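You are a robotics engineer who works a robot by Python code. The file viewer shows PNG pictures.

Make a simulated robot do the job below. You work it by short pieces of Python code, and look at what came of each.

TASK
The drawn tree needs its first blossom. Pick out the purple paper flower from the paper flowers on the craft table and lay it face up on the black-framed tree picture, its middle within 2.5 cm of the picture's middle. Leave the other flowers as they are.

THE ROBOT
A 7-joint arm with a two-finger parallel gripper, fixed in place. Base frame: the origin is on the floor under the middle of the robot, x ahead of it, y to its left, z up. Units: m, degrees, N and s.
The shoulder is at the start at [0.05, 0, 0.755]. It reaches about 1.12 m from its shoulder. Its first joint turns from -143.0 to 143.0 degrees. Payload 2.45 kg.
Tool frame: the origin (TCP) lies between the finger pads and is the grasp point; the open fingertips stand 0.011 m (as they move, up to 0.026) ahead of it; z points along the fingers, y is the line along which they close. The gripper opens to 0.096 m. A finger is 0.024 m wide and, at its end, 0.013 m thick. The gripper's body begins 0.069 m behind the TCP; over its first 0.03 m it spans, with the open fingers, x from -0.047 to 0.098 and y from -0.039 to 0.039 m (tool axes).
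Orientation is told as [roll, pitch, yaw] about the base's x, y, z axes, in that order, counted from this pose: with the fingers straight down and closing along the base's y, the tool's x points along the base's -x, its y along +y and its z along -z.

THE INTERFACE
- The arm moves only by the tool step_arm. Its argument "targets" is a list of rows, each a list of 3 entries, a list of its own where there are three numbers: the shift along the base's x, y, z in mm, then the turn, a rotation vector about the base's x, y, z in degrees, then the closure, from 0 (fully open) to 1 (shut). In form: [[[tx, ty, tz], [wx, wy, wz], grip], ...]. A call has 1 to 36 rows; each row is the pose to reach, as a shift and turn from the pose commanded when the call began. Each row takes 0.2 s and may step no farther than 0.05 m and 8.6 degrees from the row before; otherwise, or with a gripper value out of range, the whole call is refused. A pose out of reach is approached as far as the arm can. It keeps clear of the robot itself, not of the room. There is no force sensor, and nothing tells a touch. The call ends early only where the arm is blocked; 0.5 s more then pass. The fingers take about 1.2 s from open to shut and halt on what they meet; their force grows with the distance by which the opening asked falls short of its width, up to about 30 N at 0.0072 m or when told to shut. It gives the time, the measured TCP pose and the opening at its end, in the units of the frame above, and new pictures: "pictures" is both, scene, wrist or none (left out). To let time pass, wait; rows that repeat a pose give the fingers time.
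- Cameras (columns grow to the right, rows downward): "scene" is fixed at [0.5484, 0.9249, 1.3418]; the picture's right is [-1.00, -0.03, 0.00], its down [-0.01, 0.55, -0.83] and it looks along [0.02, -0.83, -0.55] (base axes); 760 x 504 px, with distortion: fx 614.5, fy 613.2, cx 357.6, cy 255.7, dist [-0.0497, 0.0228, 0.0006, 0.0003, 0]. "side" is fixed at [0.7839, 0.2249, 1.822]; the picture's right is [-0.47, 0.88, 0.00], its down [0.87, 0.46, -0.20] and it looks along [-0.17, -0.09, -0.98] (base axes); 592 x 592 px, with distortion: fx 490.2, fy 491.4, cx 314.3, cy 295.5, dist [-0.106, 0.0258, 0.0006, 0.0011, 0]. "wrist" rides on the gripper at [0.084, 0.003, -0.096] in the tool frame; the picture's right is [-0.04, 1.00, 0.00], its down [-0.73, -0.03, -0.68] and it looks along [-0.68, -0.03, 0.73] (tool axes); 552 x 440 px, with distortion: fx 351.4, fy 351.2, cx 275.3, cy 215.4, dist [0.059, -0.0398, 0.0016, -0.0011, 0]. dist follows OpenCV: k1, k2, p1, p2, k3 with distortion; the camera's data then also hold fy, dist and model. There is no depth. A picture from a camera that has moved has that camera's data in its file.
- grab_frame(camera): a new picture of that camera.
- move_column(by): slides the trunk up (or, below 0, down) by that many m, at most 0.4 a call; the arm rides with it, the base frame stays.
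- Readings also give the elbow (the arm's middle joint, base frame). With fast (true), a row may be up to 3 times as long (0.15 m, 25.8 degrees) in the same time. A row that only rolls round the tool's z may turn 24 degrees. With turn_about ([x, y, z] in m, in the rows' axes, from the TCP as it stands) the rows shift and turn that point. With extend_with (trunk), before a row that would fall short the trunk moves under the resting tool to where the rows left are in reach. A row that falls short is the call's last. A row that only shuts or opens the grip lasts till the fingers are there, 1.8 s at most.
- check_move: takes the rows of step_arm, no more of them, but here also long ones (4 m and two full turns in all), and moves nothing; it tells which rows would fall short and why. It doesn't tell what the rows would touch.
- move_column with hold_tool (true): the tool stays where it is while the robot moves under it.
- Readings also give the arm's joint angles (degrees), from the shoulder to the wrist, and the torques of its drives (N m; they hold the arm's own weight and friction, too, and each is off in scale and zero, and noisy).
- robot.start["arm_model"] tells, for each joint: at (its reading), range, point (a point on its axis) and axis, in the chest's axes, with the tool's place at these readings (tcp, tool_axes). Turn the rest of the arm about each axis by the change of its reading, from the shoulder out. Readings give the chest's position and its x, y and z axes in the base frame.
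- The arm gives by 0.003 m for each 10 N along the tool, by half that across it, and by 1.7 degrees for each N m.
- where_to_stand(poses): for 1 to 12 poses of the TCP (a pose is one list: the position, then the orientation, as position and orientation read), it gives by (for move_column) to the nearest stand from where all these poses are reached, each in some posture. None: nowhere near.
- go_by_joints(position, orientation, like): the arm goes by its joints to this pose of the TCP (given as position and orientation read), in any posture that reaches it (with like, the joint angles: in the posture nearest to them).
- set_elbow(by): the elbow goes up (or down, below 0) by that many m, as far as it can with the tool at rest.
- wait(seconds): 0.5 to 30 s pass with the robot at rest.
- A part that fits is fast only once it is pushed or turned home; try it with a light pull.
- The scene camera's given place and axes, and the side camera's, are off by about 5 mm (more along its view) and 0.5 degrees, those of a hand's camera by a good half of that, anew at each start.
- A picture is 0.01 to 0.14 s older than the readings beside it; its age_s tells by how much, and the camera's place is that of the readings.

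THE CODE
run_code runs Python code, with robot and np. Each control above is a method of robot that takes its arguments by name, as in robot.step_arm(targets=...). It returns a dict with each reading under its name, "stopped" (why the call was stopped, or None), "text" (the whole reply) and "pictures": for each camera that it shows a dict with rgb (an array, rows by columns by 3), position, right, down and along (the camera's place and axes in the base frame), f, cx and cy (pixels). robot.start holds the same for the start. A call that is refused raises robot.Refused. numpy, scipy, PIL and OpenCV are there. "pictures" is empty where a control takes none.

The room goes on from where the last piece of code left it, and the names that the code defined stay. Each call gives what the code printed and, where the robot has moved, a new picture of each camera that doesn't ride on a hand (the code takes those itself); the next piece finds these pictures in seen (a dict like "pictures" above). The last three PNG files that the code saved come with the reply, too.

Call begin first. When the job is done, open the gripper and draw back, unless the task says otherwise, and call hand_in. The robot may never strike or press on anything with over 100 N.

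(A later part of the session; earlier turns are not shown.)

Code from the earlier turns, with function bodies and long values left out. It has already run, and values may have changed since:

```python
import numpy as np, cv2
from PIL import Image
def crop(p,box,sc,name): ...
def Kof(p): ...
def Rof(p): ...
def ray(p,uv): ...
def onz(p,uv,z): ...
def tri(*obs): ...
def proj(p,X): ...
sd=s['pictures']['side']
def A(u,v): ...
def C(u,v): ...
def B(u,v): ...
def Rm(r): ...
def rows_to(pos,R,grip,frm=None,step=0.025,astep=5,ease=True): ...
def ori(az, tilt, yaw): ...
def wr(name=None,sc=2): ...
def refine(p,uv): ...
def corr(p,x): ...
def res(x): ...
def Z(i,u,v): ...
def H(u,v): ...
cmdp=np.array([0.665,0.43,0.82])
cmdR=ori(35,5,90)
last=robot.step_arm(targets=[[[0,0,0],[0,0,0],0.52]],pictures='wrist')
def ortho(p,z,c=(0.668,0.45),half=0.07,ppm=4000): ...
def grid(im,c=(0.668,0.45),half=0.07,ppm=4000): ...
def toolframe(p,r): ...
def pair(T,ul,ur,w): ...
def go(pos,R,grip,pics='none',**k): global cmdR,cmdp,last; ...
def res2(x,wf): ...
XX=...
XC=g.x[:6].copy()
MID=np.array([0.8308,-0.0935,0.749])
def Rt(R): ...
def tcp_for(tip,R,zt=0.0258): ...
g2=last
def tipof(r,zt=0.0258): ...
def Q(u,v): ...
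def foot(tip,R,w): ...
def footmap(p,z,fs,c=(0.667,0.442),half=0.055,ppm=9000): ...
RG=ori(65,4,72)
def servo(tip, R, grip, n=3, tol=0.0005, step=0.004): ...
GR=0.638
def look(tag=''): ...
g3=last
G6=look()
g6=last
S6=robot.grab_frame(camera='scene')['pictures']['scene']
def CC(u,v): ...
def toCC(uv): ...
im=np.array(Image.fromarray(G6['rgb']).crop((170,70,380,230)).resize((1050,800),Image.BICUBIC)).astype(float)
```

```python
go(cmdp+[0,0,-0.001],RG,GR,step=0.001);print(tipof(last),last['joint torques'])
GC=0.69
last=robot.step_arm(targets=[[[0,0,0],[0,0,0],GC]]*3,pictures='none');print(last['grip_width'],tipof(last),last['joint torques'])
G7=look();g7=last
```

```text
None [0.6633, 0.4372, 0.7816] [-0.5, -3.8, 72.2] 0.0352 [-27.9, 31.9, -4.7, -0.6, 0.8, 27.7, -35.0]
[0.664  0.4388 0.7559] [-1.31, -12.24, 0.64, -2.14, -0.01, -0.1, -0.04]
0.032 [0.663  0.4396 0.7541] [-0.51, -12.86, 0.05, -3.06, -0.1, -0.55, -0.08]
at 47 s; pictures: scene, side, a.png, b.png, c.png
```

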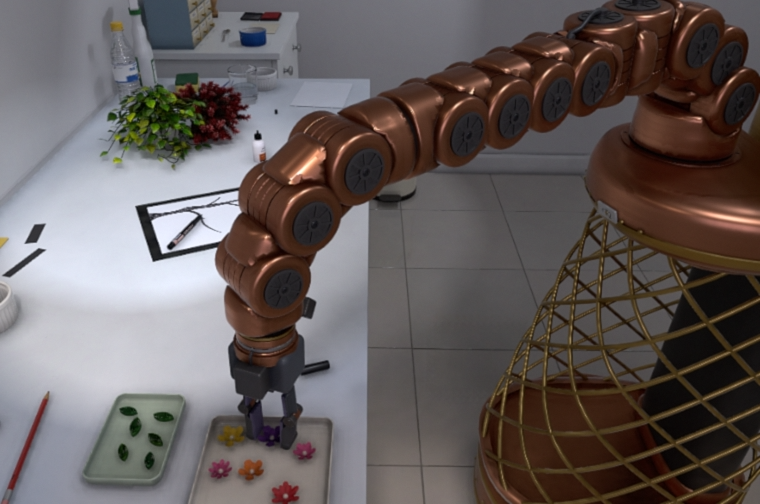

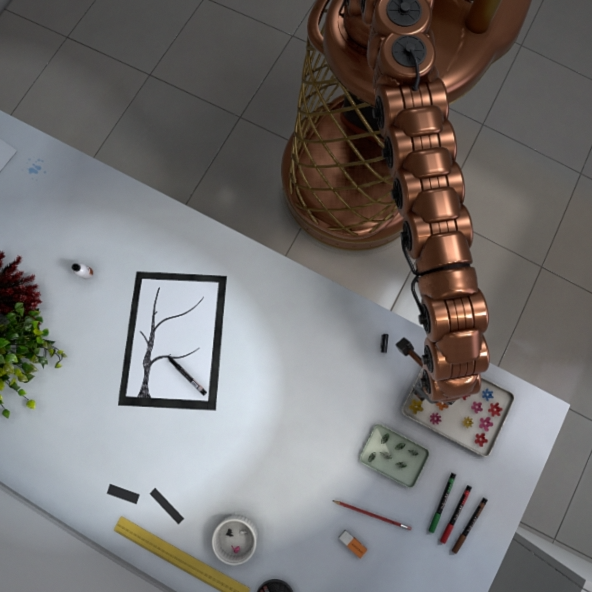

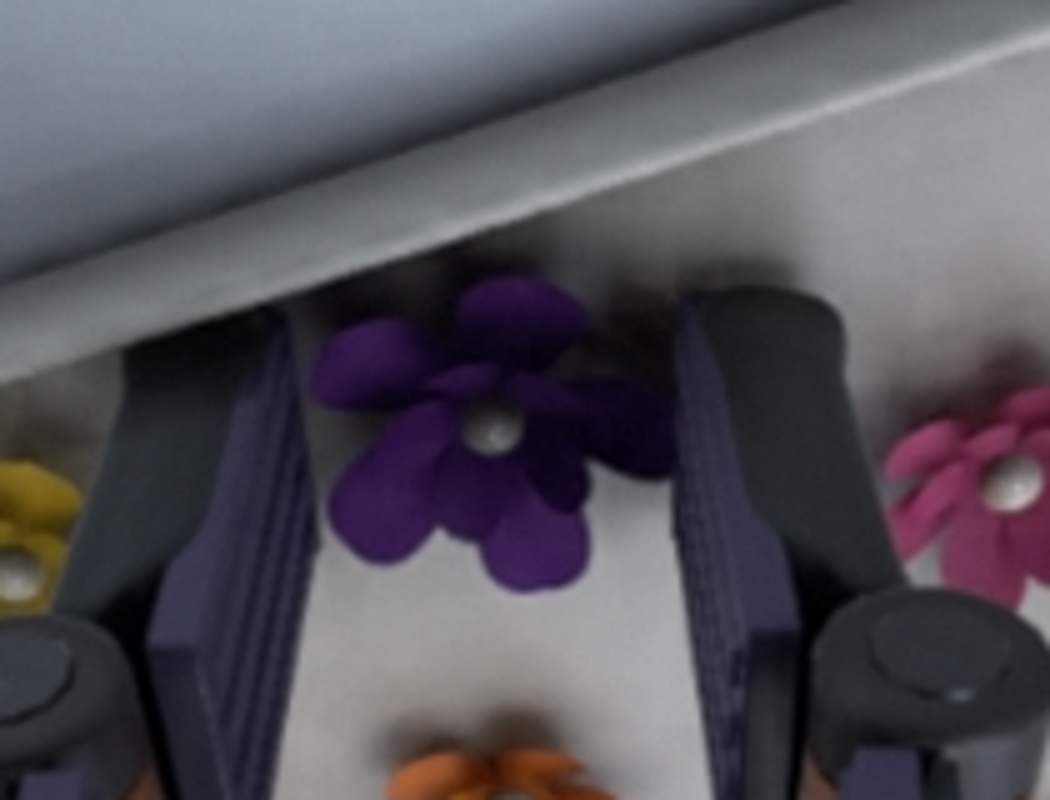

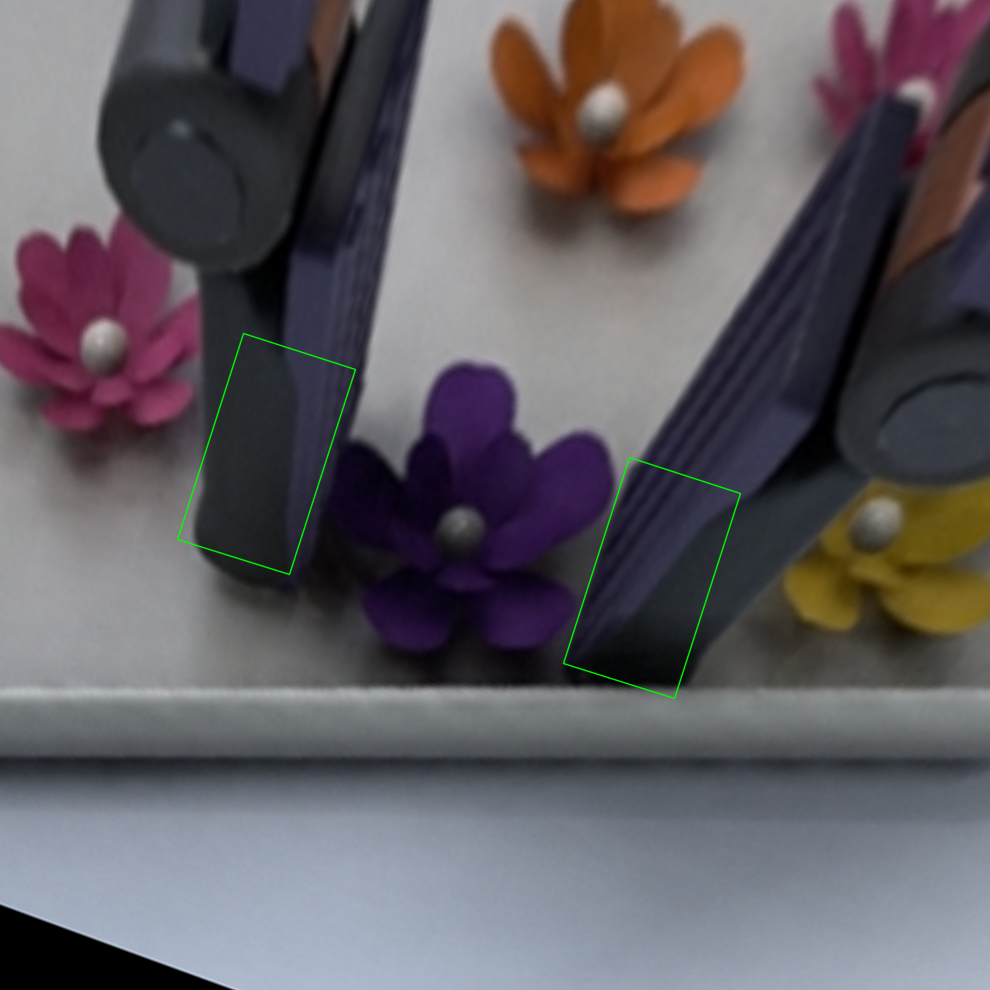

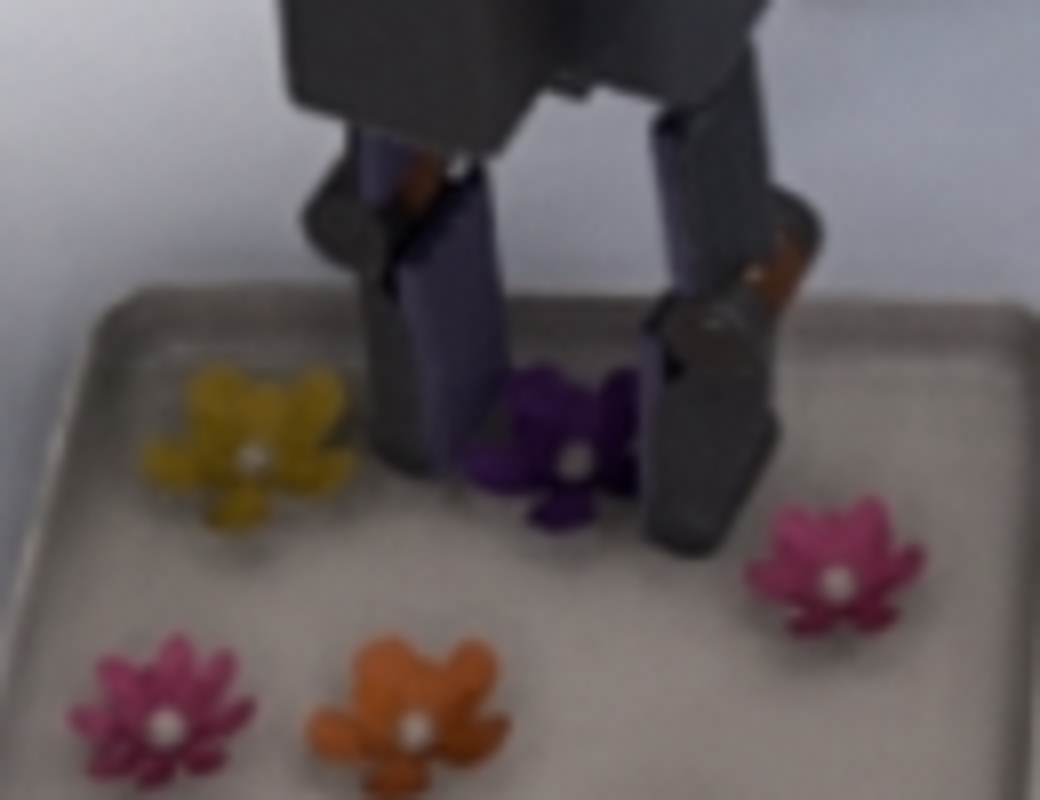

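```python
go(cmdp+[0,0.0015,0.008],RG,GC,step=0.0015)
go(cmdp+[0,0.0,0.025],RG,GC,step=0.004);print(tipof(last))
G8=wr();crop(G8,(170,70,380,230),5,'a.png')
S=robot.grab_frame(camera='scene')['pictures']['scene'];crop(S,(200,380,330,480),8,'c.png')
```

```text
None [0.6619, 0.4396, 0.7891] [-0.5, -3.8, 72.2] 0.032 [-27.9, 31.8, -4.8, -0.7, 0.9, 28.1, -34.9]
None [0.6628, 0.4386, 0.8132] [-0.5, -3.7, 72.2] 0.032 [-27.6, 30.8, -4.9, -0.4, 1.3, 28.6, -34.8]
[0.6635 0.4401 0.7875]
at 51 s; pictures: scene, side, a.png, c.png
```

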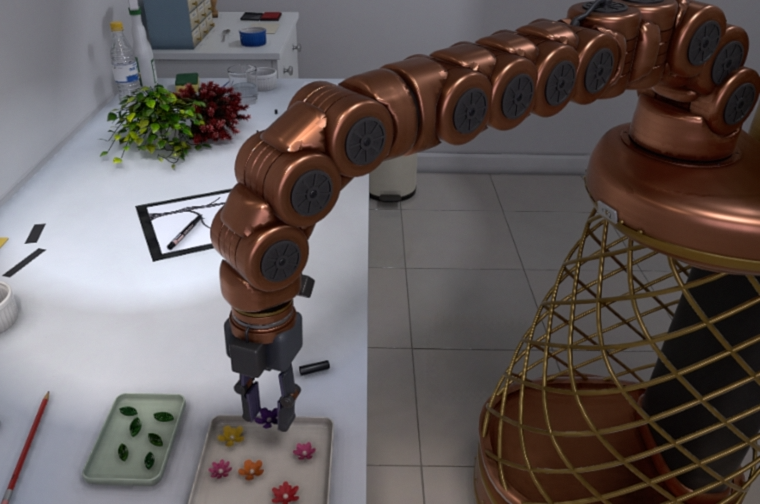

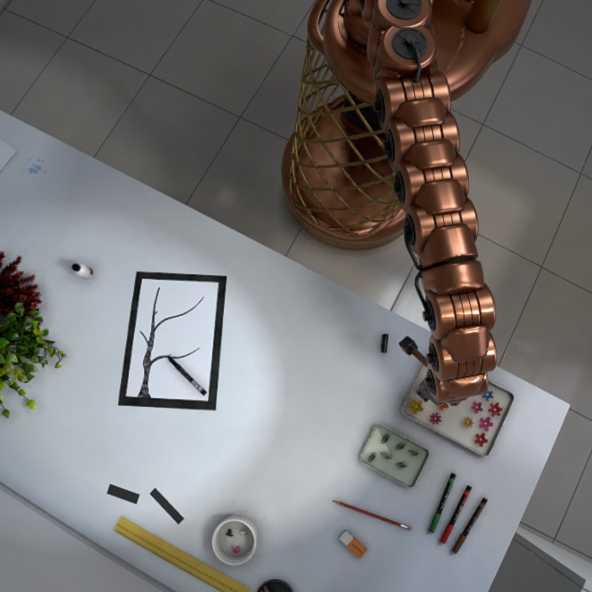

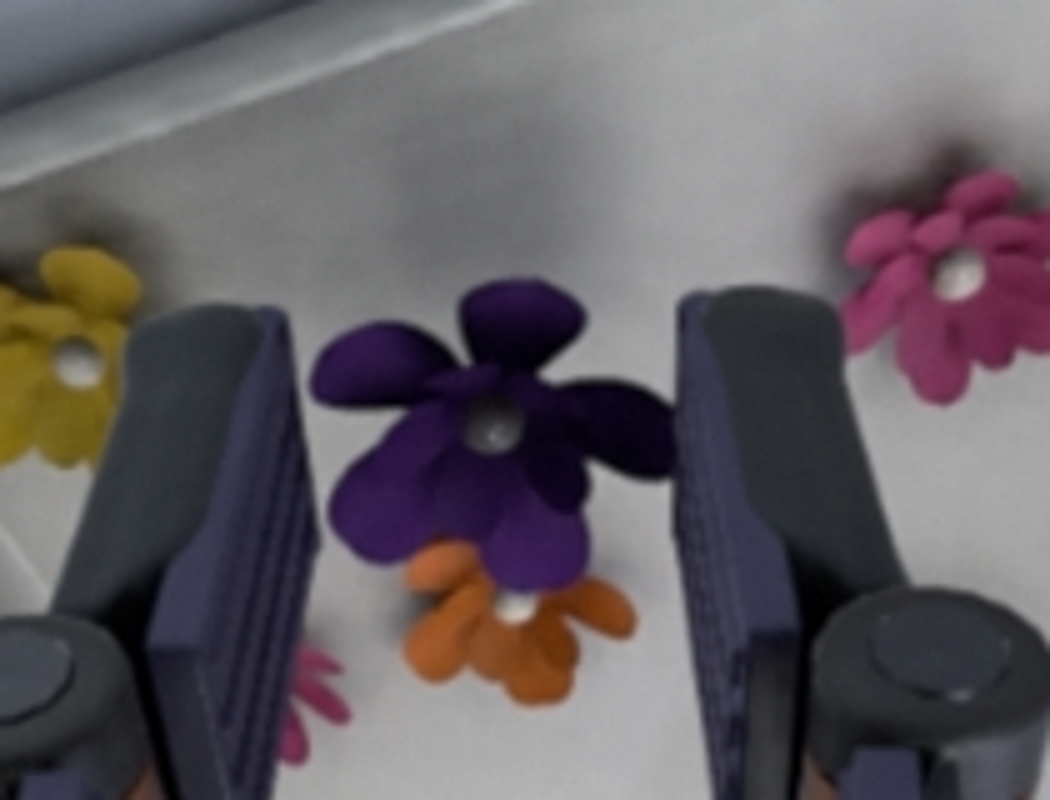

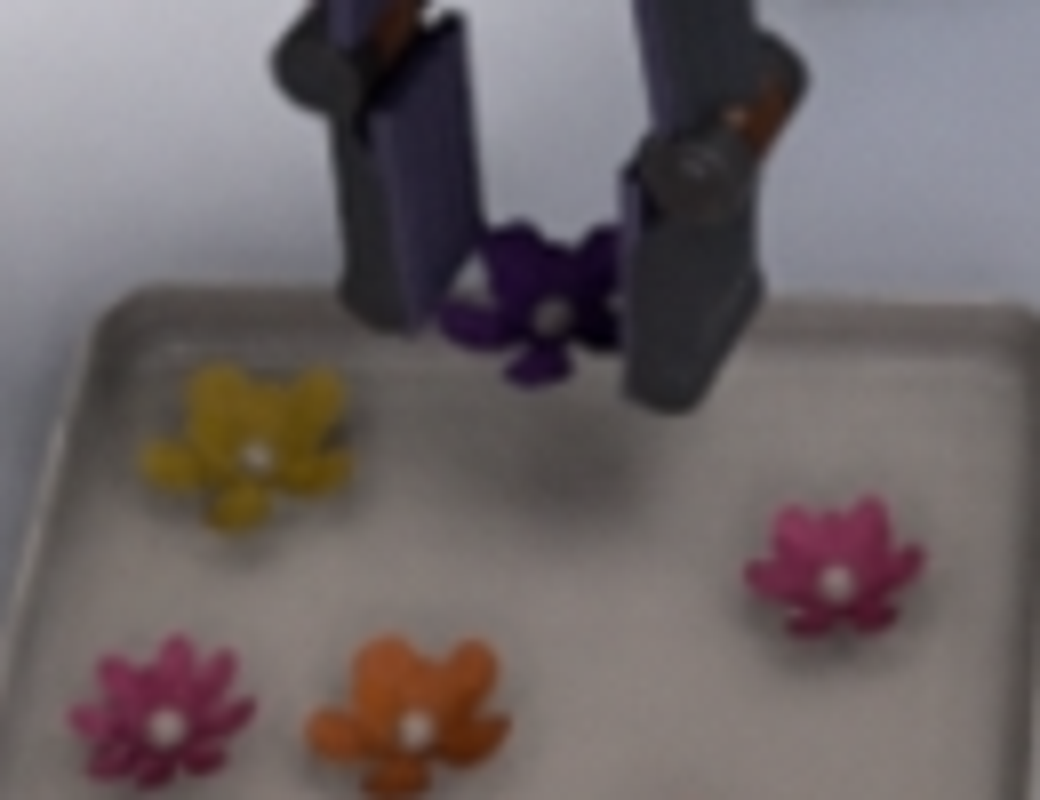

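```python
go(cmdp+[0.0,-0.02,0.03],RG,GC,step=0.008)
RP=ori(-7,9,-7)
go(tcp_for([0.76,0.17,0.82],ori(20,8,35)),ori(20,8,35),GC,step=0.014,astep=3)
go(tcp_for([MID[0],MID[1],0.80],RP),RP,GC,step=0.014,astep=3)
print(tipof(last))
for t in (4,5,6,7,8):
    R=ori(-7,t,-7)
    print(t,robot.check_move(targets=rows_to(tcp_for([MID[0],MID[1],0.75],R),R,GC,frm=(cmdp,cmdR),step=0.01))['text'][:70])
P1=wr('a.png')
```

```text
None [0.6616, 0.4185, 0.844] [-0.5, -3.8, 72.3] 0.032 [-26.0, 28.0, -5.2, 2.9, 2.9, 27.0, -36.3]
None [0.7575, 0.1683, 0.8473] [-1.8, -7.9, 35.5] 0.032 [-18.3, 24.4, 4.0, 9.1, -0.7, 20.8, -24.5]
None [0.8275, -0.0933, 0.8272] [-0.1, -9.2, -6.6] 0.032 [-4.3, 31.2, 7.7, -2.0, 1.5, 28.5, -4.2]
[ 0.8316 -0.0938  0.8017]
4 would fall short: row 2, 3, 4, 5 (row 2: the arm can't take that pose 
5 would fall short: row 3, 4, 5 (row 3: the arm can't take that pose fro
6 would fall short: row 3, 4, 5 (row 3: the arm can't take that pose fro
7 would fall short: row 4, 5 (row 4: the arm can't take that pose from t
8 every row is in reach
at 61 s; pictures: scene, side, a.png
```

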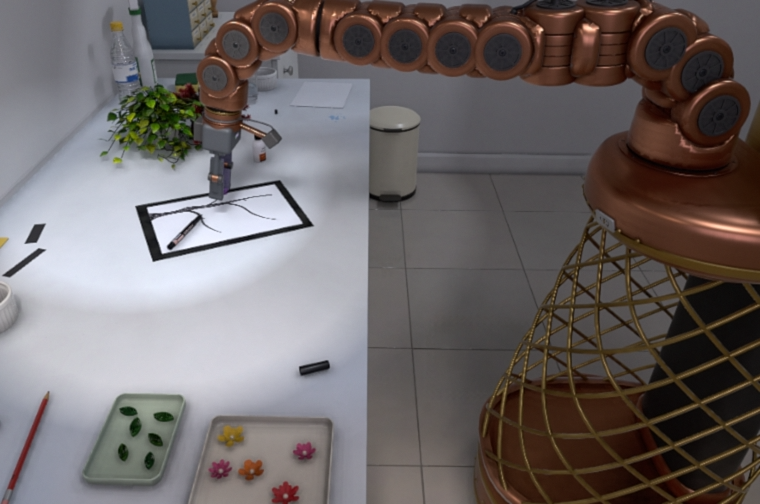

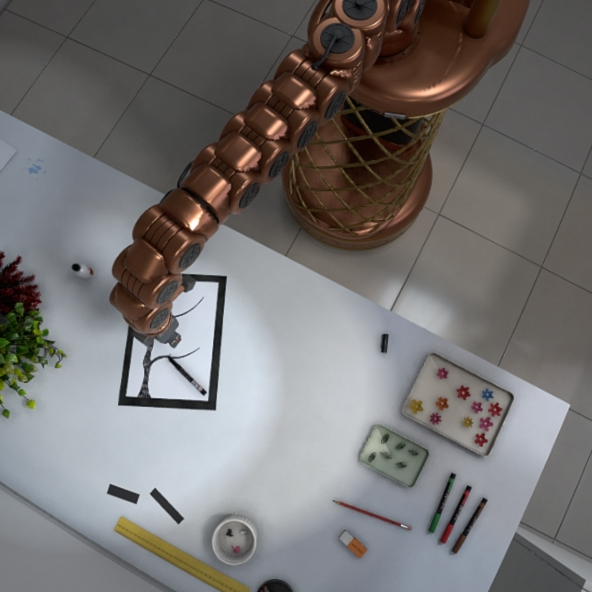

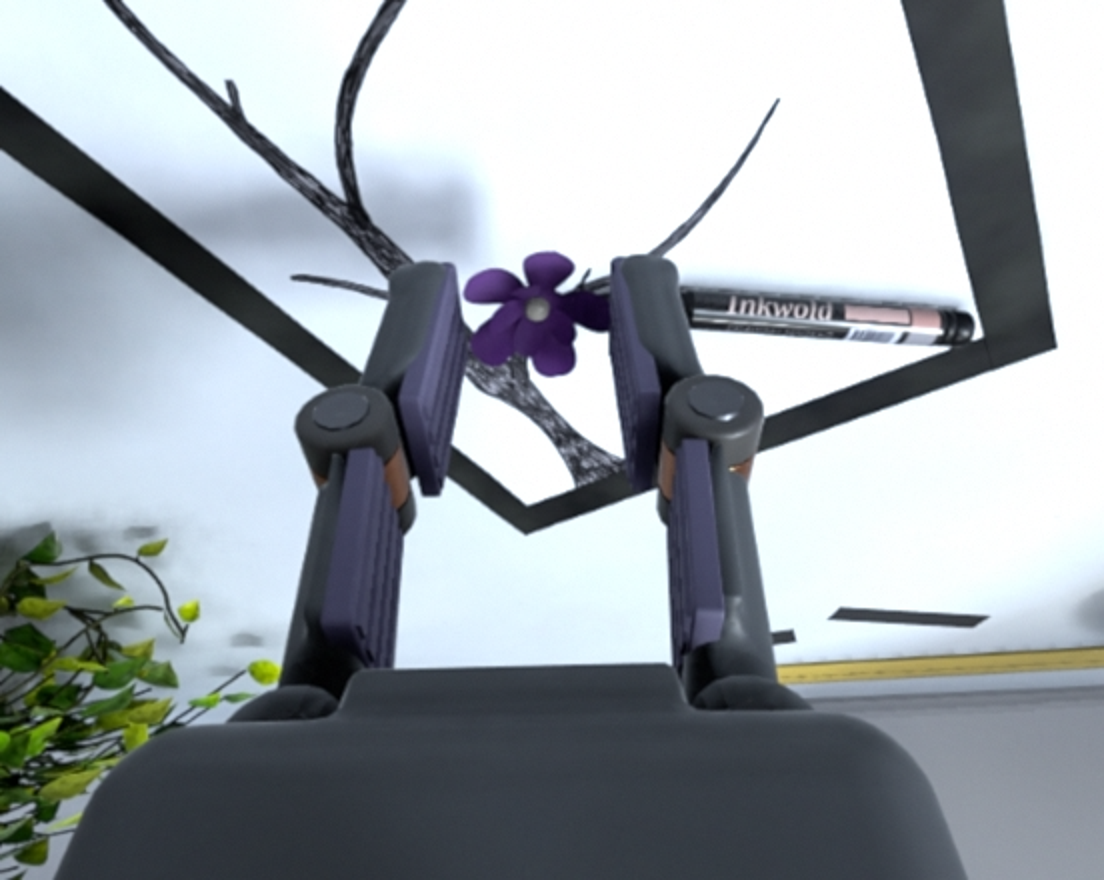

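```python
go(cmdp+[0,0,-0.03],RP,GC,step=0.005);print(tipof(last),last['joint torques'],last['chest position'])
go(cmdp+[0,0,0.760-tipof(last)[2]],RP,GC,step=0.002);print(tipof(last),last['joint torques'])
P2=wr('a.png')
S=robot.grab_frame(camera='scene')['pictures']['scene'];crop(S,(160,160,290,260),8,'c.png')
CP=corr(P2,XC)
print(onz(CP,H(538,309),tipof(last)[2]-0.001))
```

```text
None [0.827, -0.0936, 0.7978] [-0.1, -9.1, -6.6] 0.032 [-3.8, 32.3, 7.4, -2.4, 2.3, 27.9, -4.0]
[ 0.831  -0.0941  0.7723] [-0.13, -18.2, 1.8, 4.69, -0.05, -2.18, -0.08] [-0.0005, 0.0006, 1.0286]
None [0.8267, -0.095, 0.7843] [0.2, -8.9, -6.9] 0.032 [0.6, 31.8, 4.5, -1.7, 1.6, 27.6, -2.7]
[ 0.8307 -0.0954  0.7588] [-0.73, -14.54, 0.28, -5.21, 0.08, -0.41, -0.16]
[ 0.8324 -0.0934  0.7578]
at 65 s; pictures: scene, side, a.png, c.png
```

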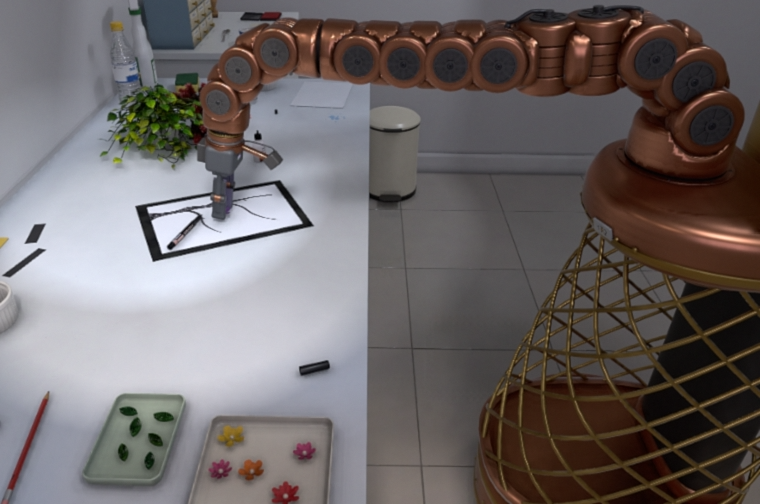

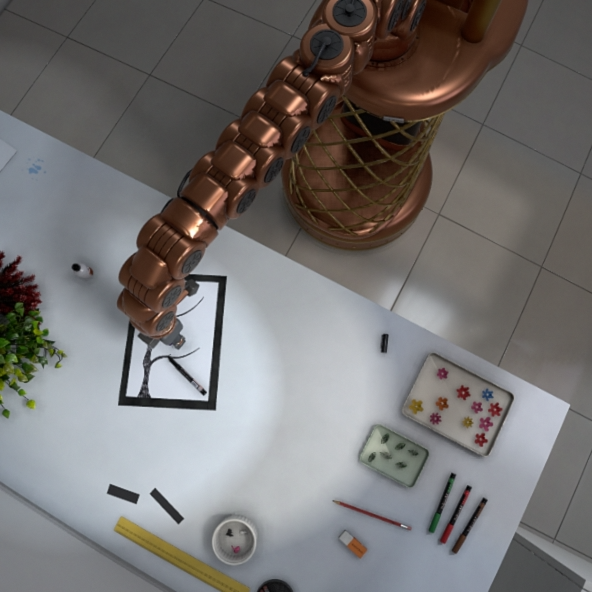

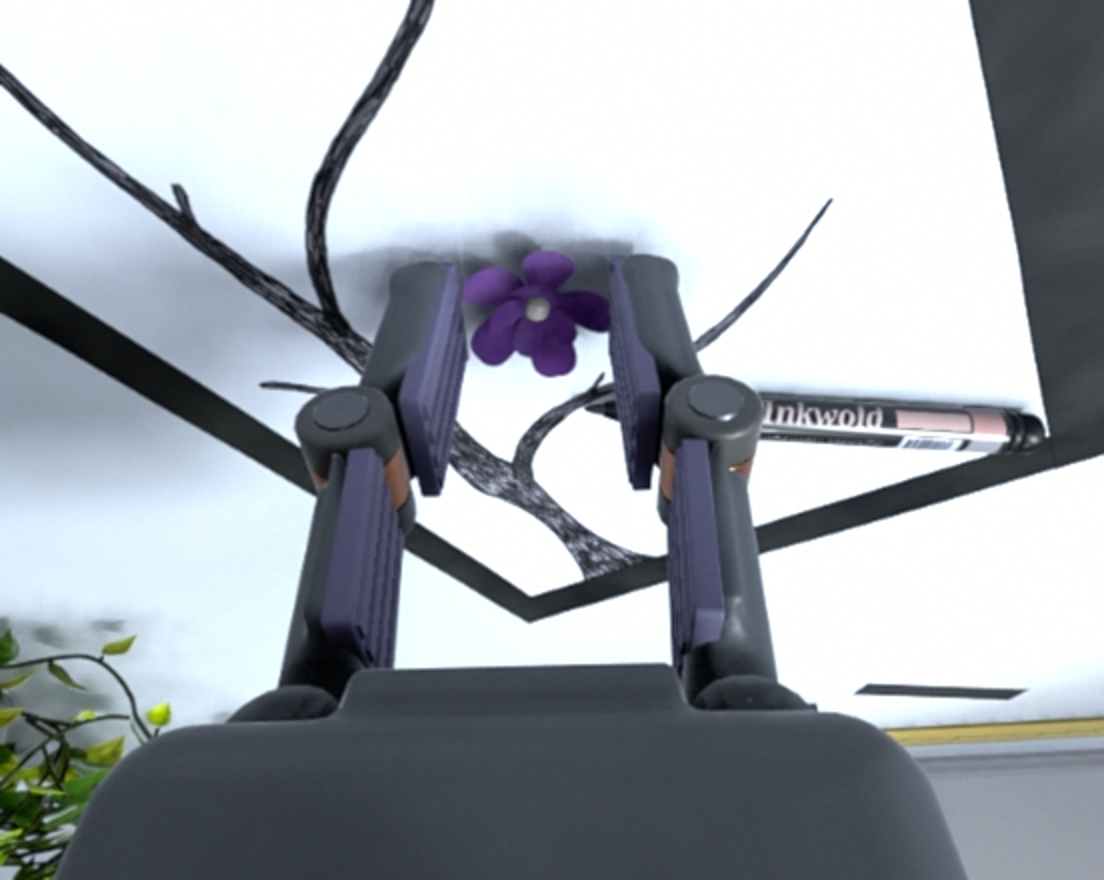

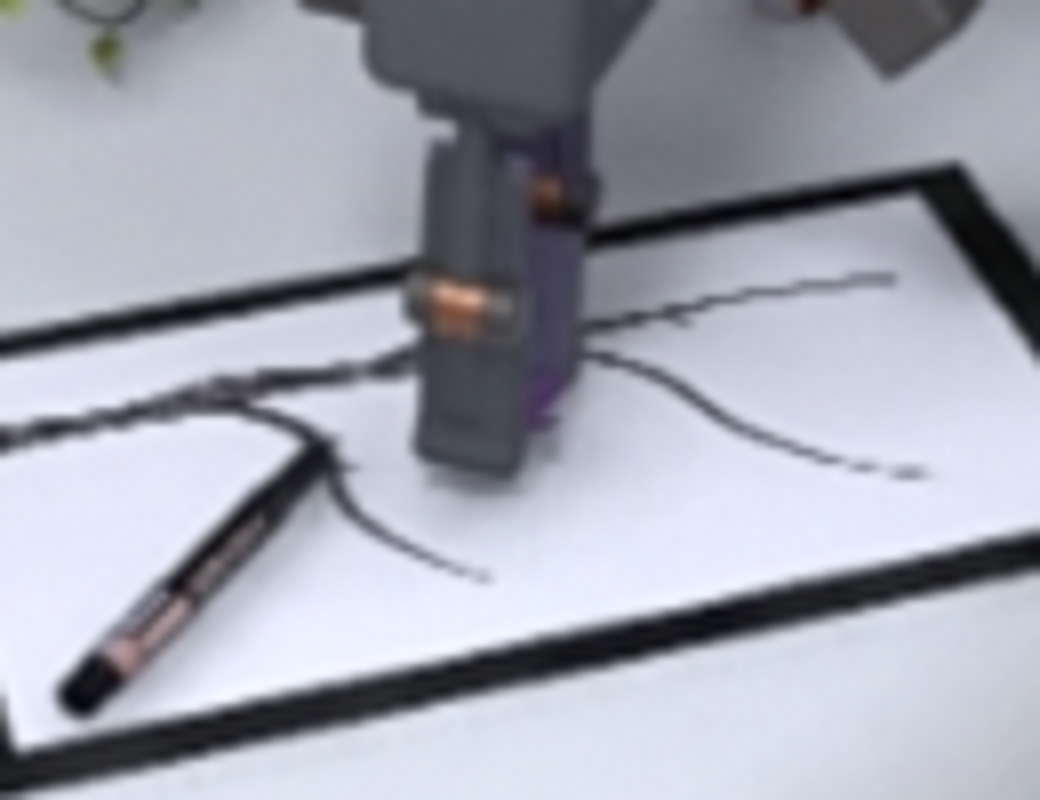

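```python
ims=[]
for i in range(3):
    go(cmdp+[0,0,-0.002],RP,GC,step=0.001);print(tipof(last),last['joint torques'])
    p=wr();ims.append(np.array(Image.fromarray(p['rgb']).crop((190,100,350,200)).resize((640,400),Image.BICUBIC)))
    if tipof(last)[2]<0.7535: break
Image.fromarray(np.vstack(ims)).save('a.png')
S=robot.grab_frame(camera='scene')['pictures']['scene'];crop(S,(160,160,290,260),8,'c.png')
```

```text
None [0.8276, -0.0946, 0.7818] [0.2, -9.0, -6.9] 0.032 [0.6, 31.9, 4.5, -1.7, 1.6, 27.5, -2.7]
[ 0.8316 -0.095   0.7563] [-0.71, -15.25, 0.48, -5.22, -0.06, -0.48, -0.06]
None [0.8274, -0.0943, 0.7816] [0.2, -9.0, -6.9] 0.032 [0.6, 31.9, 4.5, -1.8, 1.7, 27.5, -2.7]
[ 0.8314 -0.0947  0.7561] [-1.07, -14.04, 1.41, -4.98, 0.02, -0.5, -0.04]
None [0.8275, -0.095, 0.7786] [0.2, -9.0, -6.9] 0.032 [0.6, 32.0, 4.5, -1.8, 1.7, 27.4, -2.6]
[ 0.8315 -0.0954  0.7531] [-0.51, -14.56, 0.86, -4.51, -0.15, -0.19, -0.02]
at 67 s; pictures: scene, side, a.png, c.png
```

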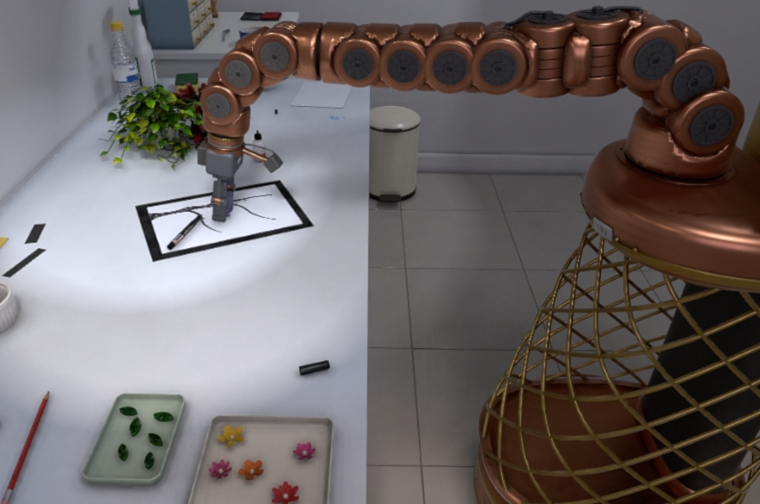

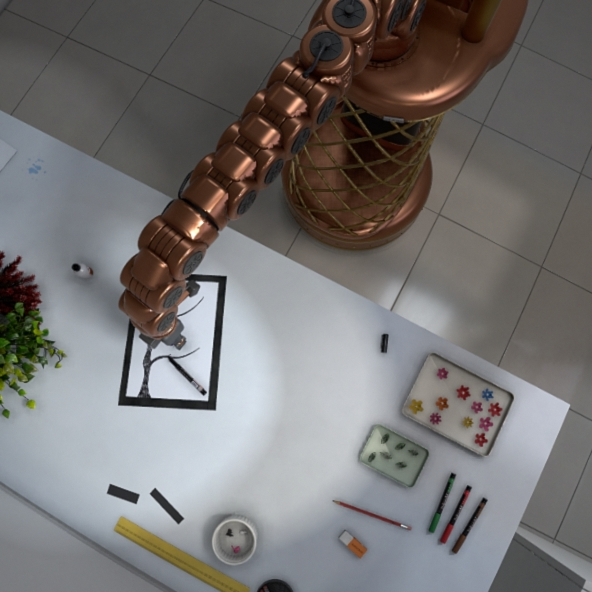

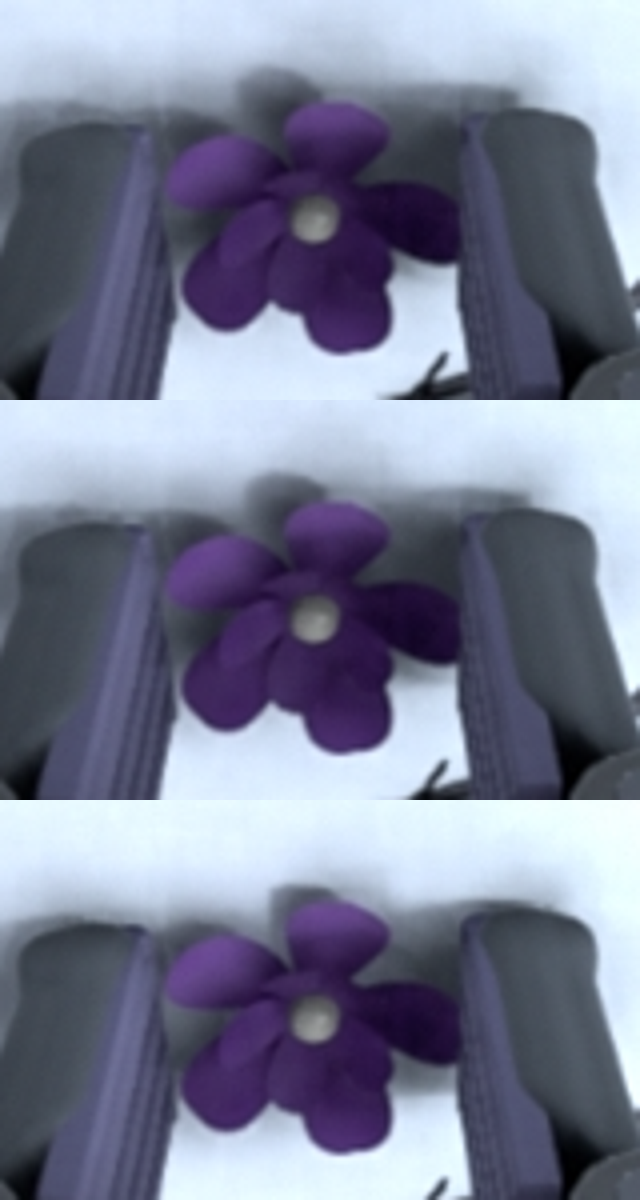

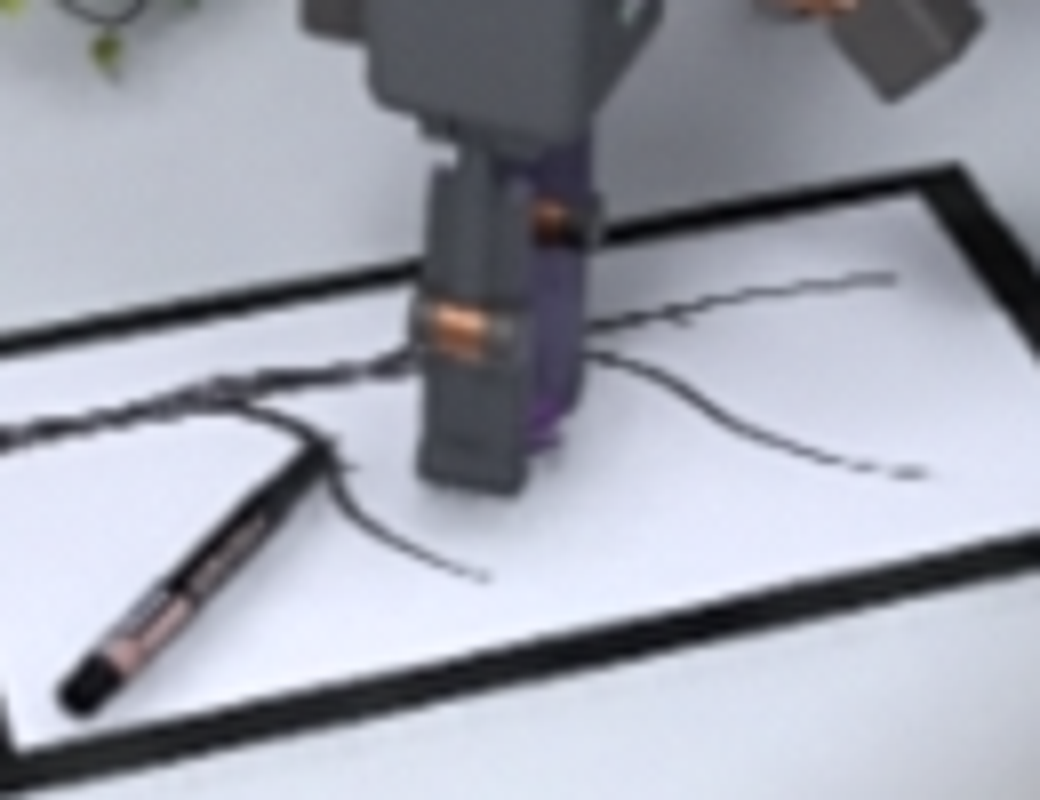

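```python
last=robot.step_arm(targets=[[[0,0,0],[0,0,0],gq] for gq in (0.65,0.61,0.57,0.53,0.53)],pictures='none');print(last['grip_width'],tipof(last))
p=wr();crop(p,(170,70,380,230),4,'b.png')
go(cmdp+[-0.002,0,0.02],RP,0.53,step=0.004)
go(cmdp+[-0.01,0,0.06],RP,0.53,step=0.012)
F1=wr('a.png')
```

```text
0.0449 [ 0.8316 -0.0951  0.7529]
None [0.8246, -0.0941, 0.798] [0.2, -8.9, -6.9] 0.0449 [0.3, 30.7, 4.7, -0.5, 1.1, 27.1, -2.8]
None [0.8156, -0.0935, 0.86] [0.2, -9.0, -6.9] 0.0449 [-0.1, 27.4, 5.0, 2.0, -0.6, 27.0, -2.9]
at 72 s; pictures: scene, side, b.png, a.png
```

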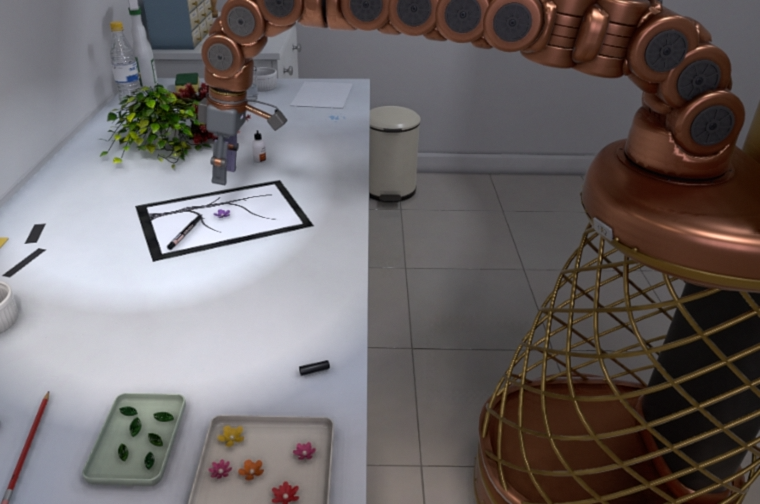

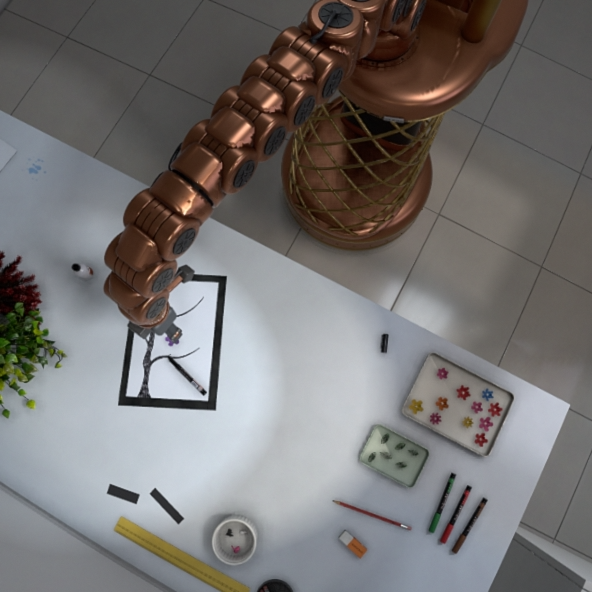

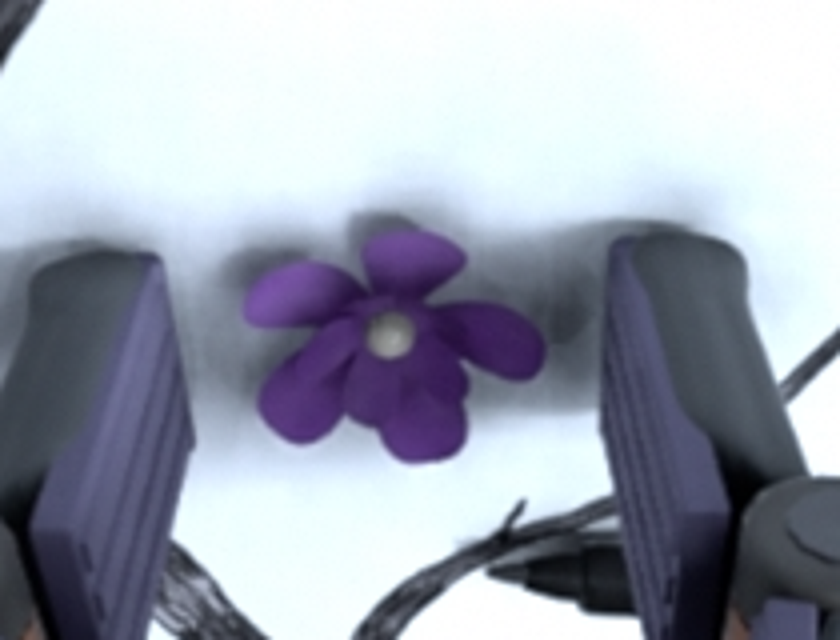

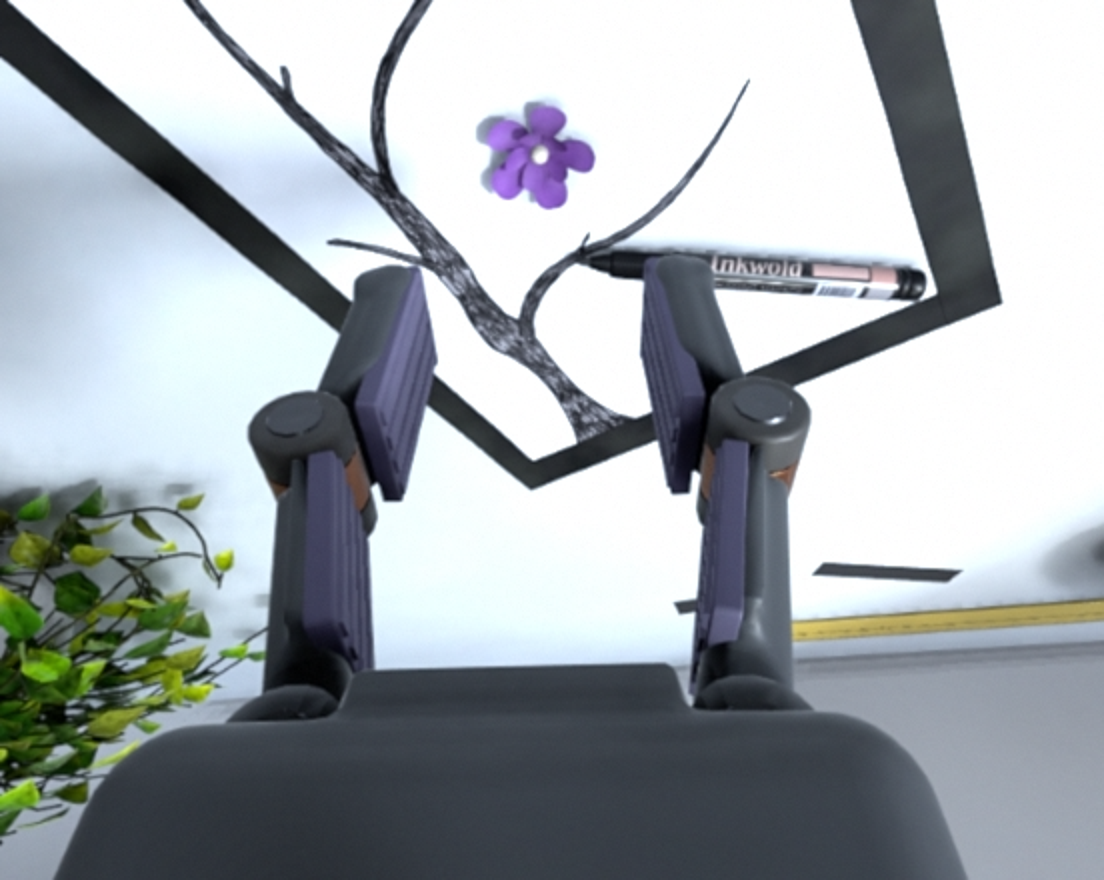

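```python
print('wrist estimate',onz(corr(F1,XC),H(540,156),0.753)-MID)
go([0.62,0.05,1.02],ori(5,5,0),0)
go([0.50,0.22,1.12],ori(25,3,0),0)
E=robot.grab_frame(camera='side')['pictures']['side'];E2=robot.grab_frame(camera='scene')['pictures']['scene']
def cr(p,b,k): return np.array(Image.fromarray(p['rgb']).crop(b).resize(((b[2]-b[0])*k,(b[3]-b[1])*k),Image.BICUBIC))
Image.fromarray(np.hstack([cr(sd,(390,340,530,470),5),cr(E,(390,340,530,470),5)])).save('a.png')
Image.fromarray(np.hstack([cr(sd,(100,255,250,425),4),cr(E,(100,255,250,425),4)])).save('b.png')
a=E['rgb'].astype(int);m=(a[...,2]-a[...,1]>30)&(a[...,0]-a[...,1]>10);m[:300]=0;m[380:]=0;m[:,:140]=0;m[:,210:]=0
vv,uu=np.nonzero(m);fl=onz(E,(uu.mean(),vv.mean()),0.755)
mid=np.mean([onz(E,B(*b),0.749) for b in((220,99),(762,127),(695,932),(109,900))],0)
print(len(uu),fl,mid,np.linalg.norm((fl-mid)[:2]))
```

```text
wrist estimate [-0.0004  0.0013  0.004 ]
None [0.6199, 0.0489, 1.021] [0.6, -4.7, 0.0] 0.0956 [-6.1, 11.2, 1.1, 18.9, -1.7, 22.0, 5.5]
None [0.5025, 0.2197, 1.1238] [1.4, -2.9, 0.0] 0.0956 [-19.3, 6.5, -5.2, 19.2, 10.1, 26.6, 21.6]
111 [ 0.826  -0.1081  0.755 ] [ 0.8254 -0.1063  0.749 ] 0.001953043810349463
at 77 s; pictures: scene, side, a.png, b.png
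```

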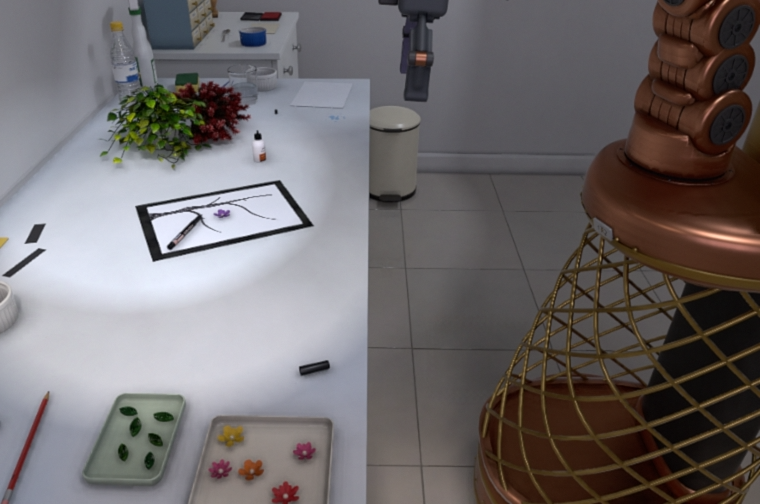

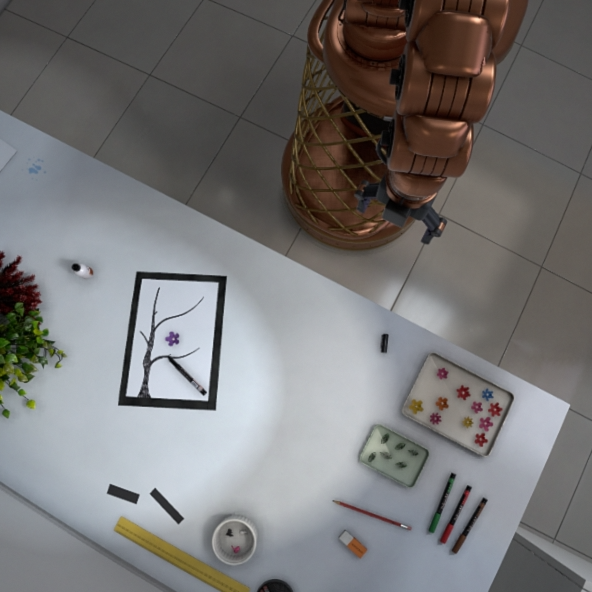

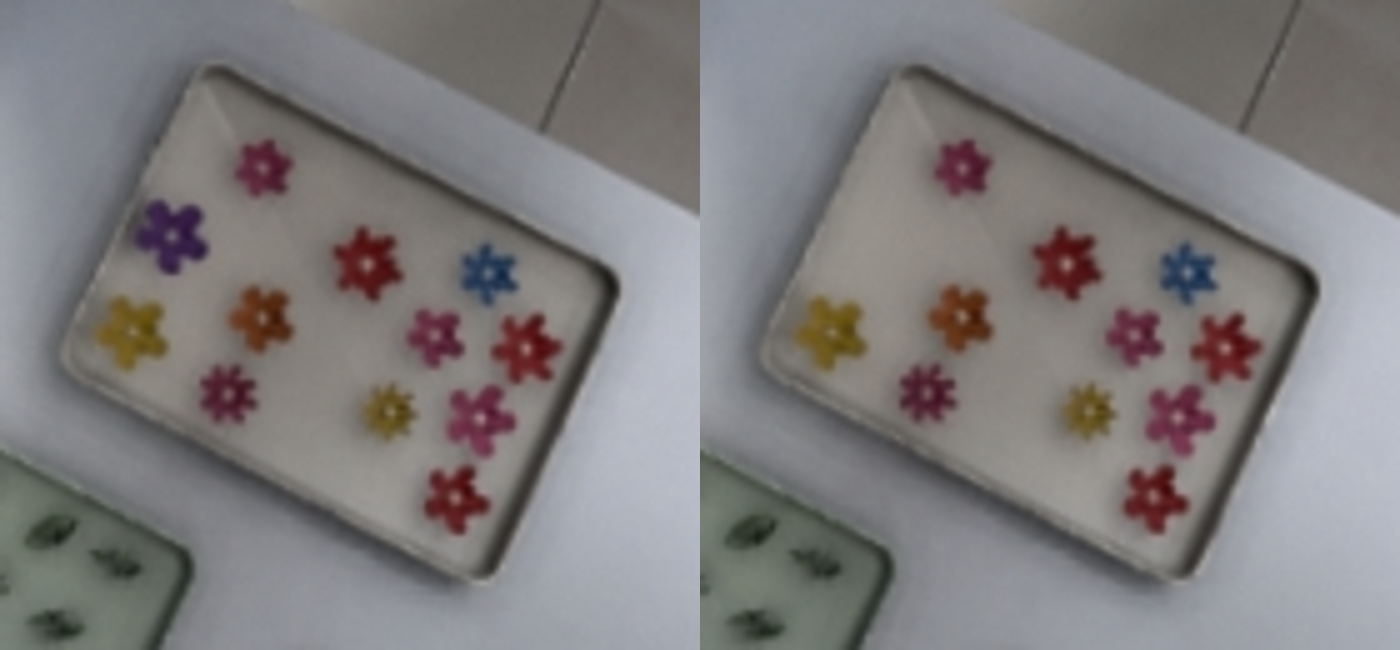

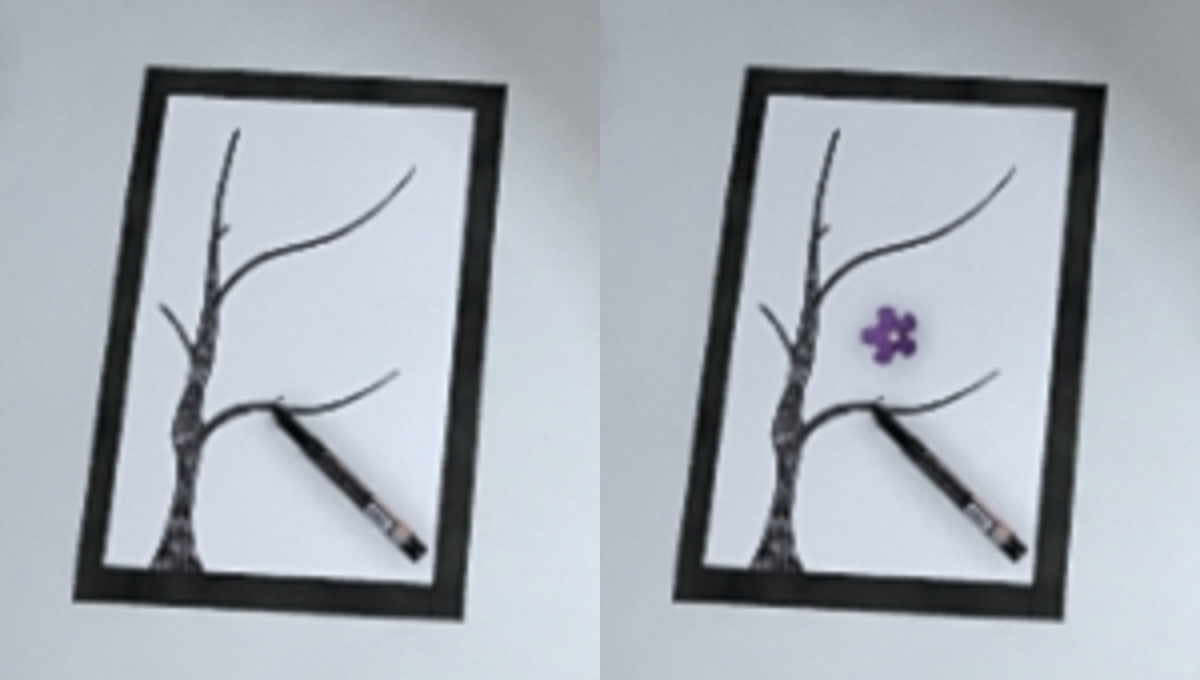

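Request:
hand_in()

```text
Handed in.
```

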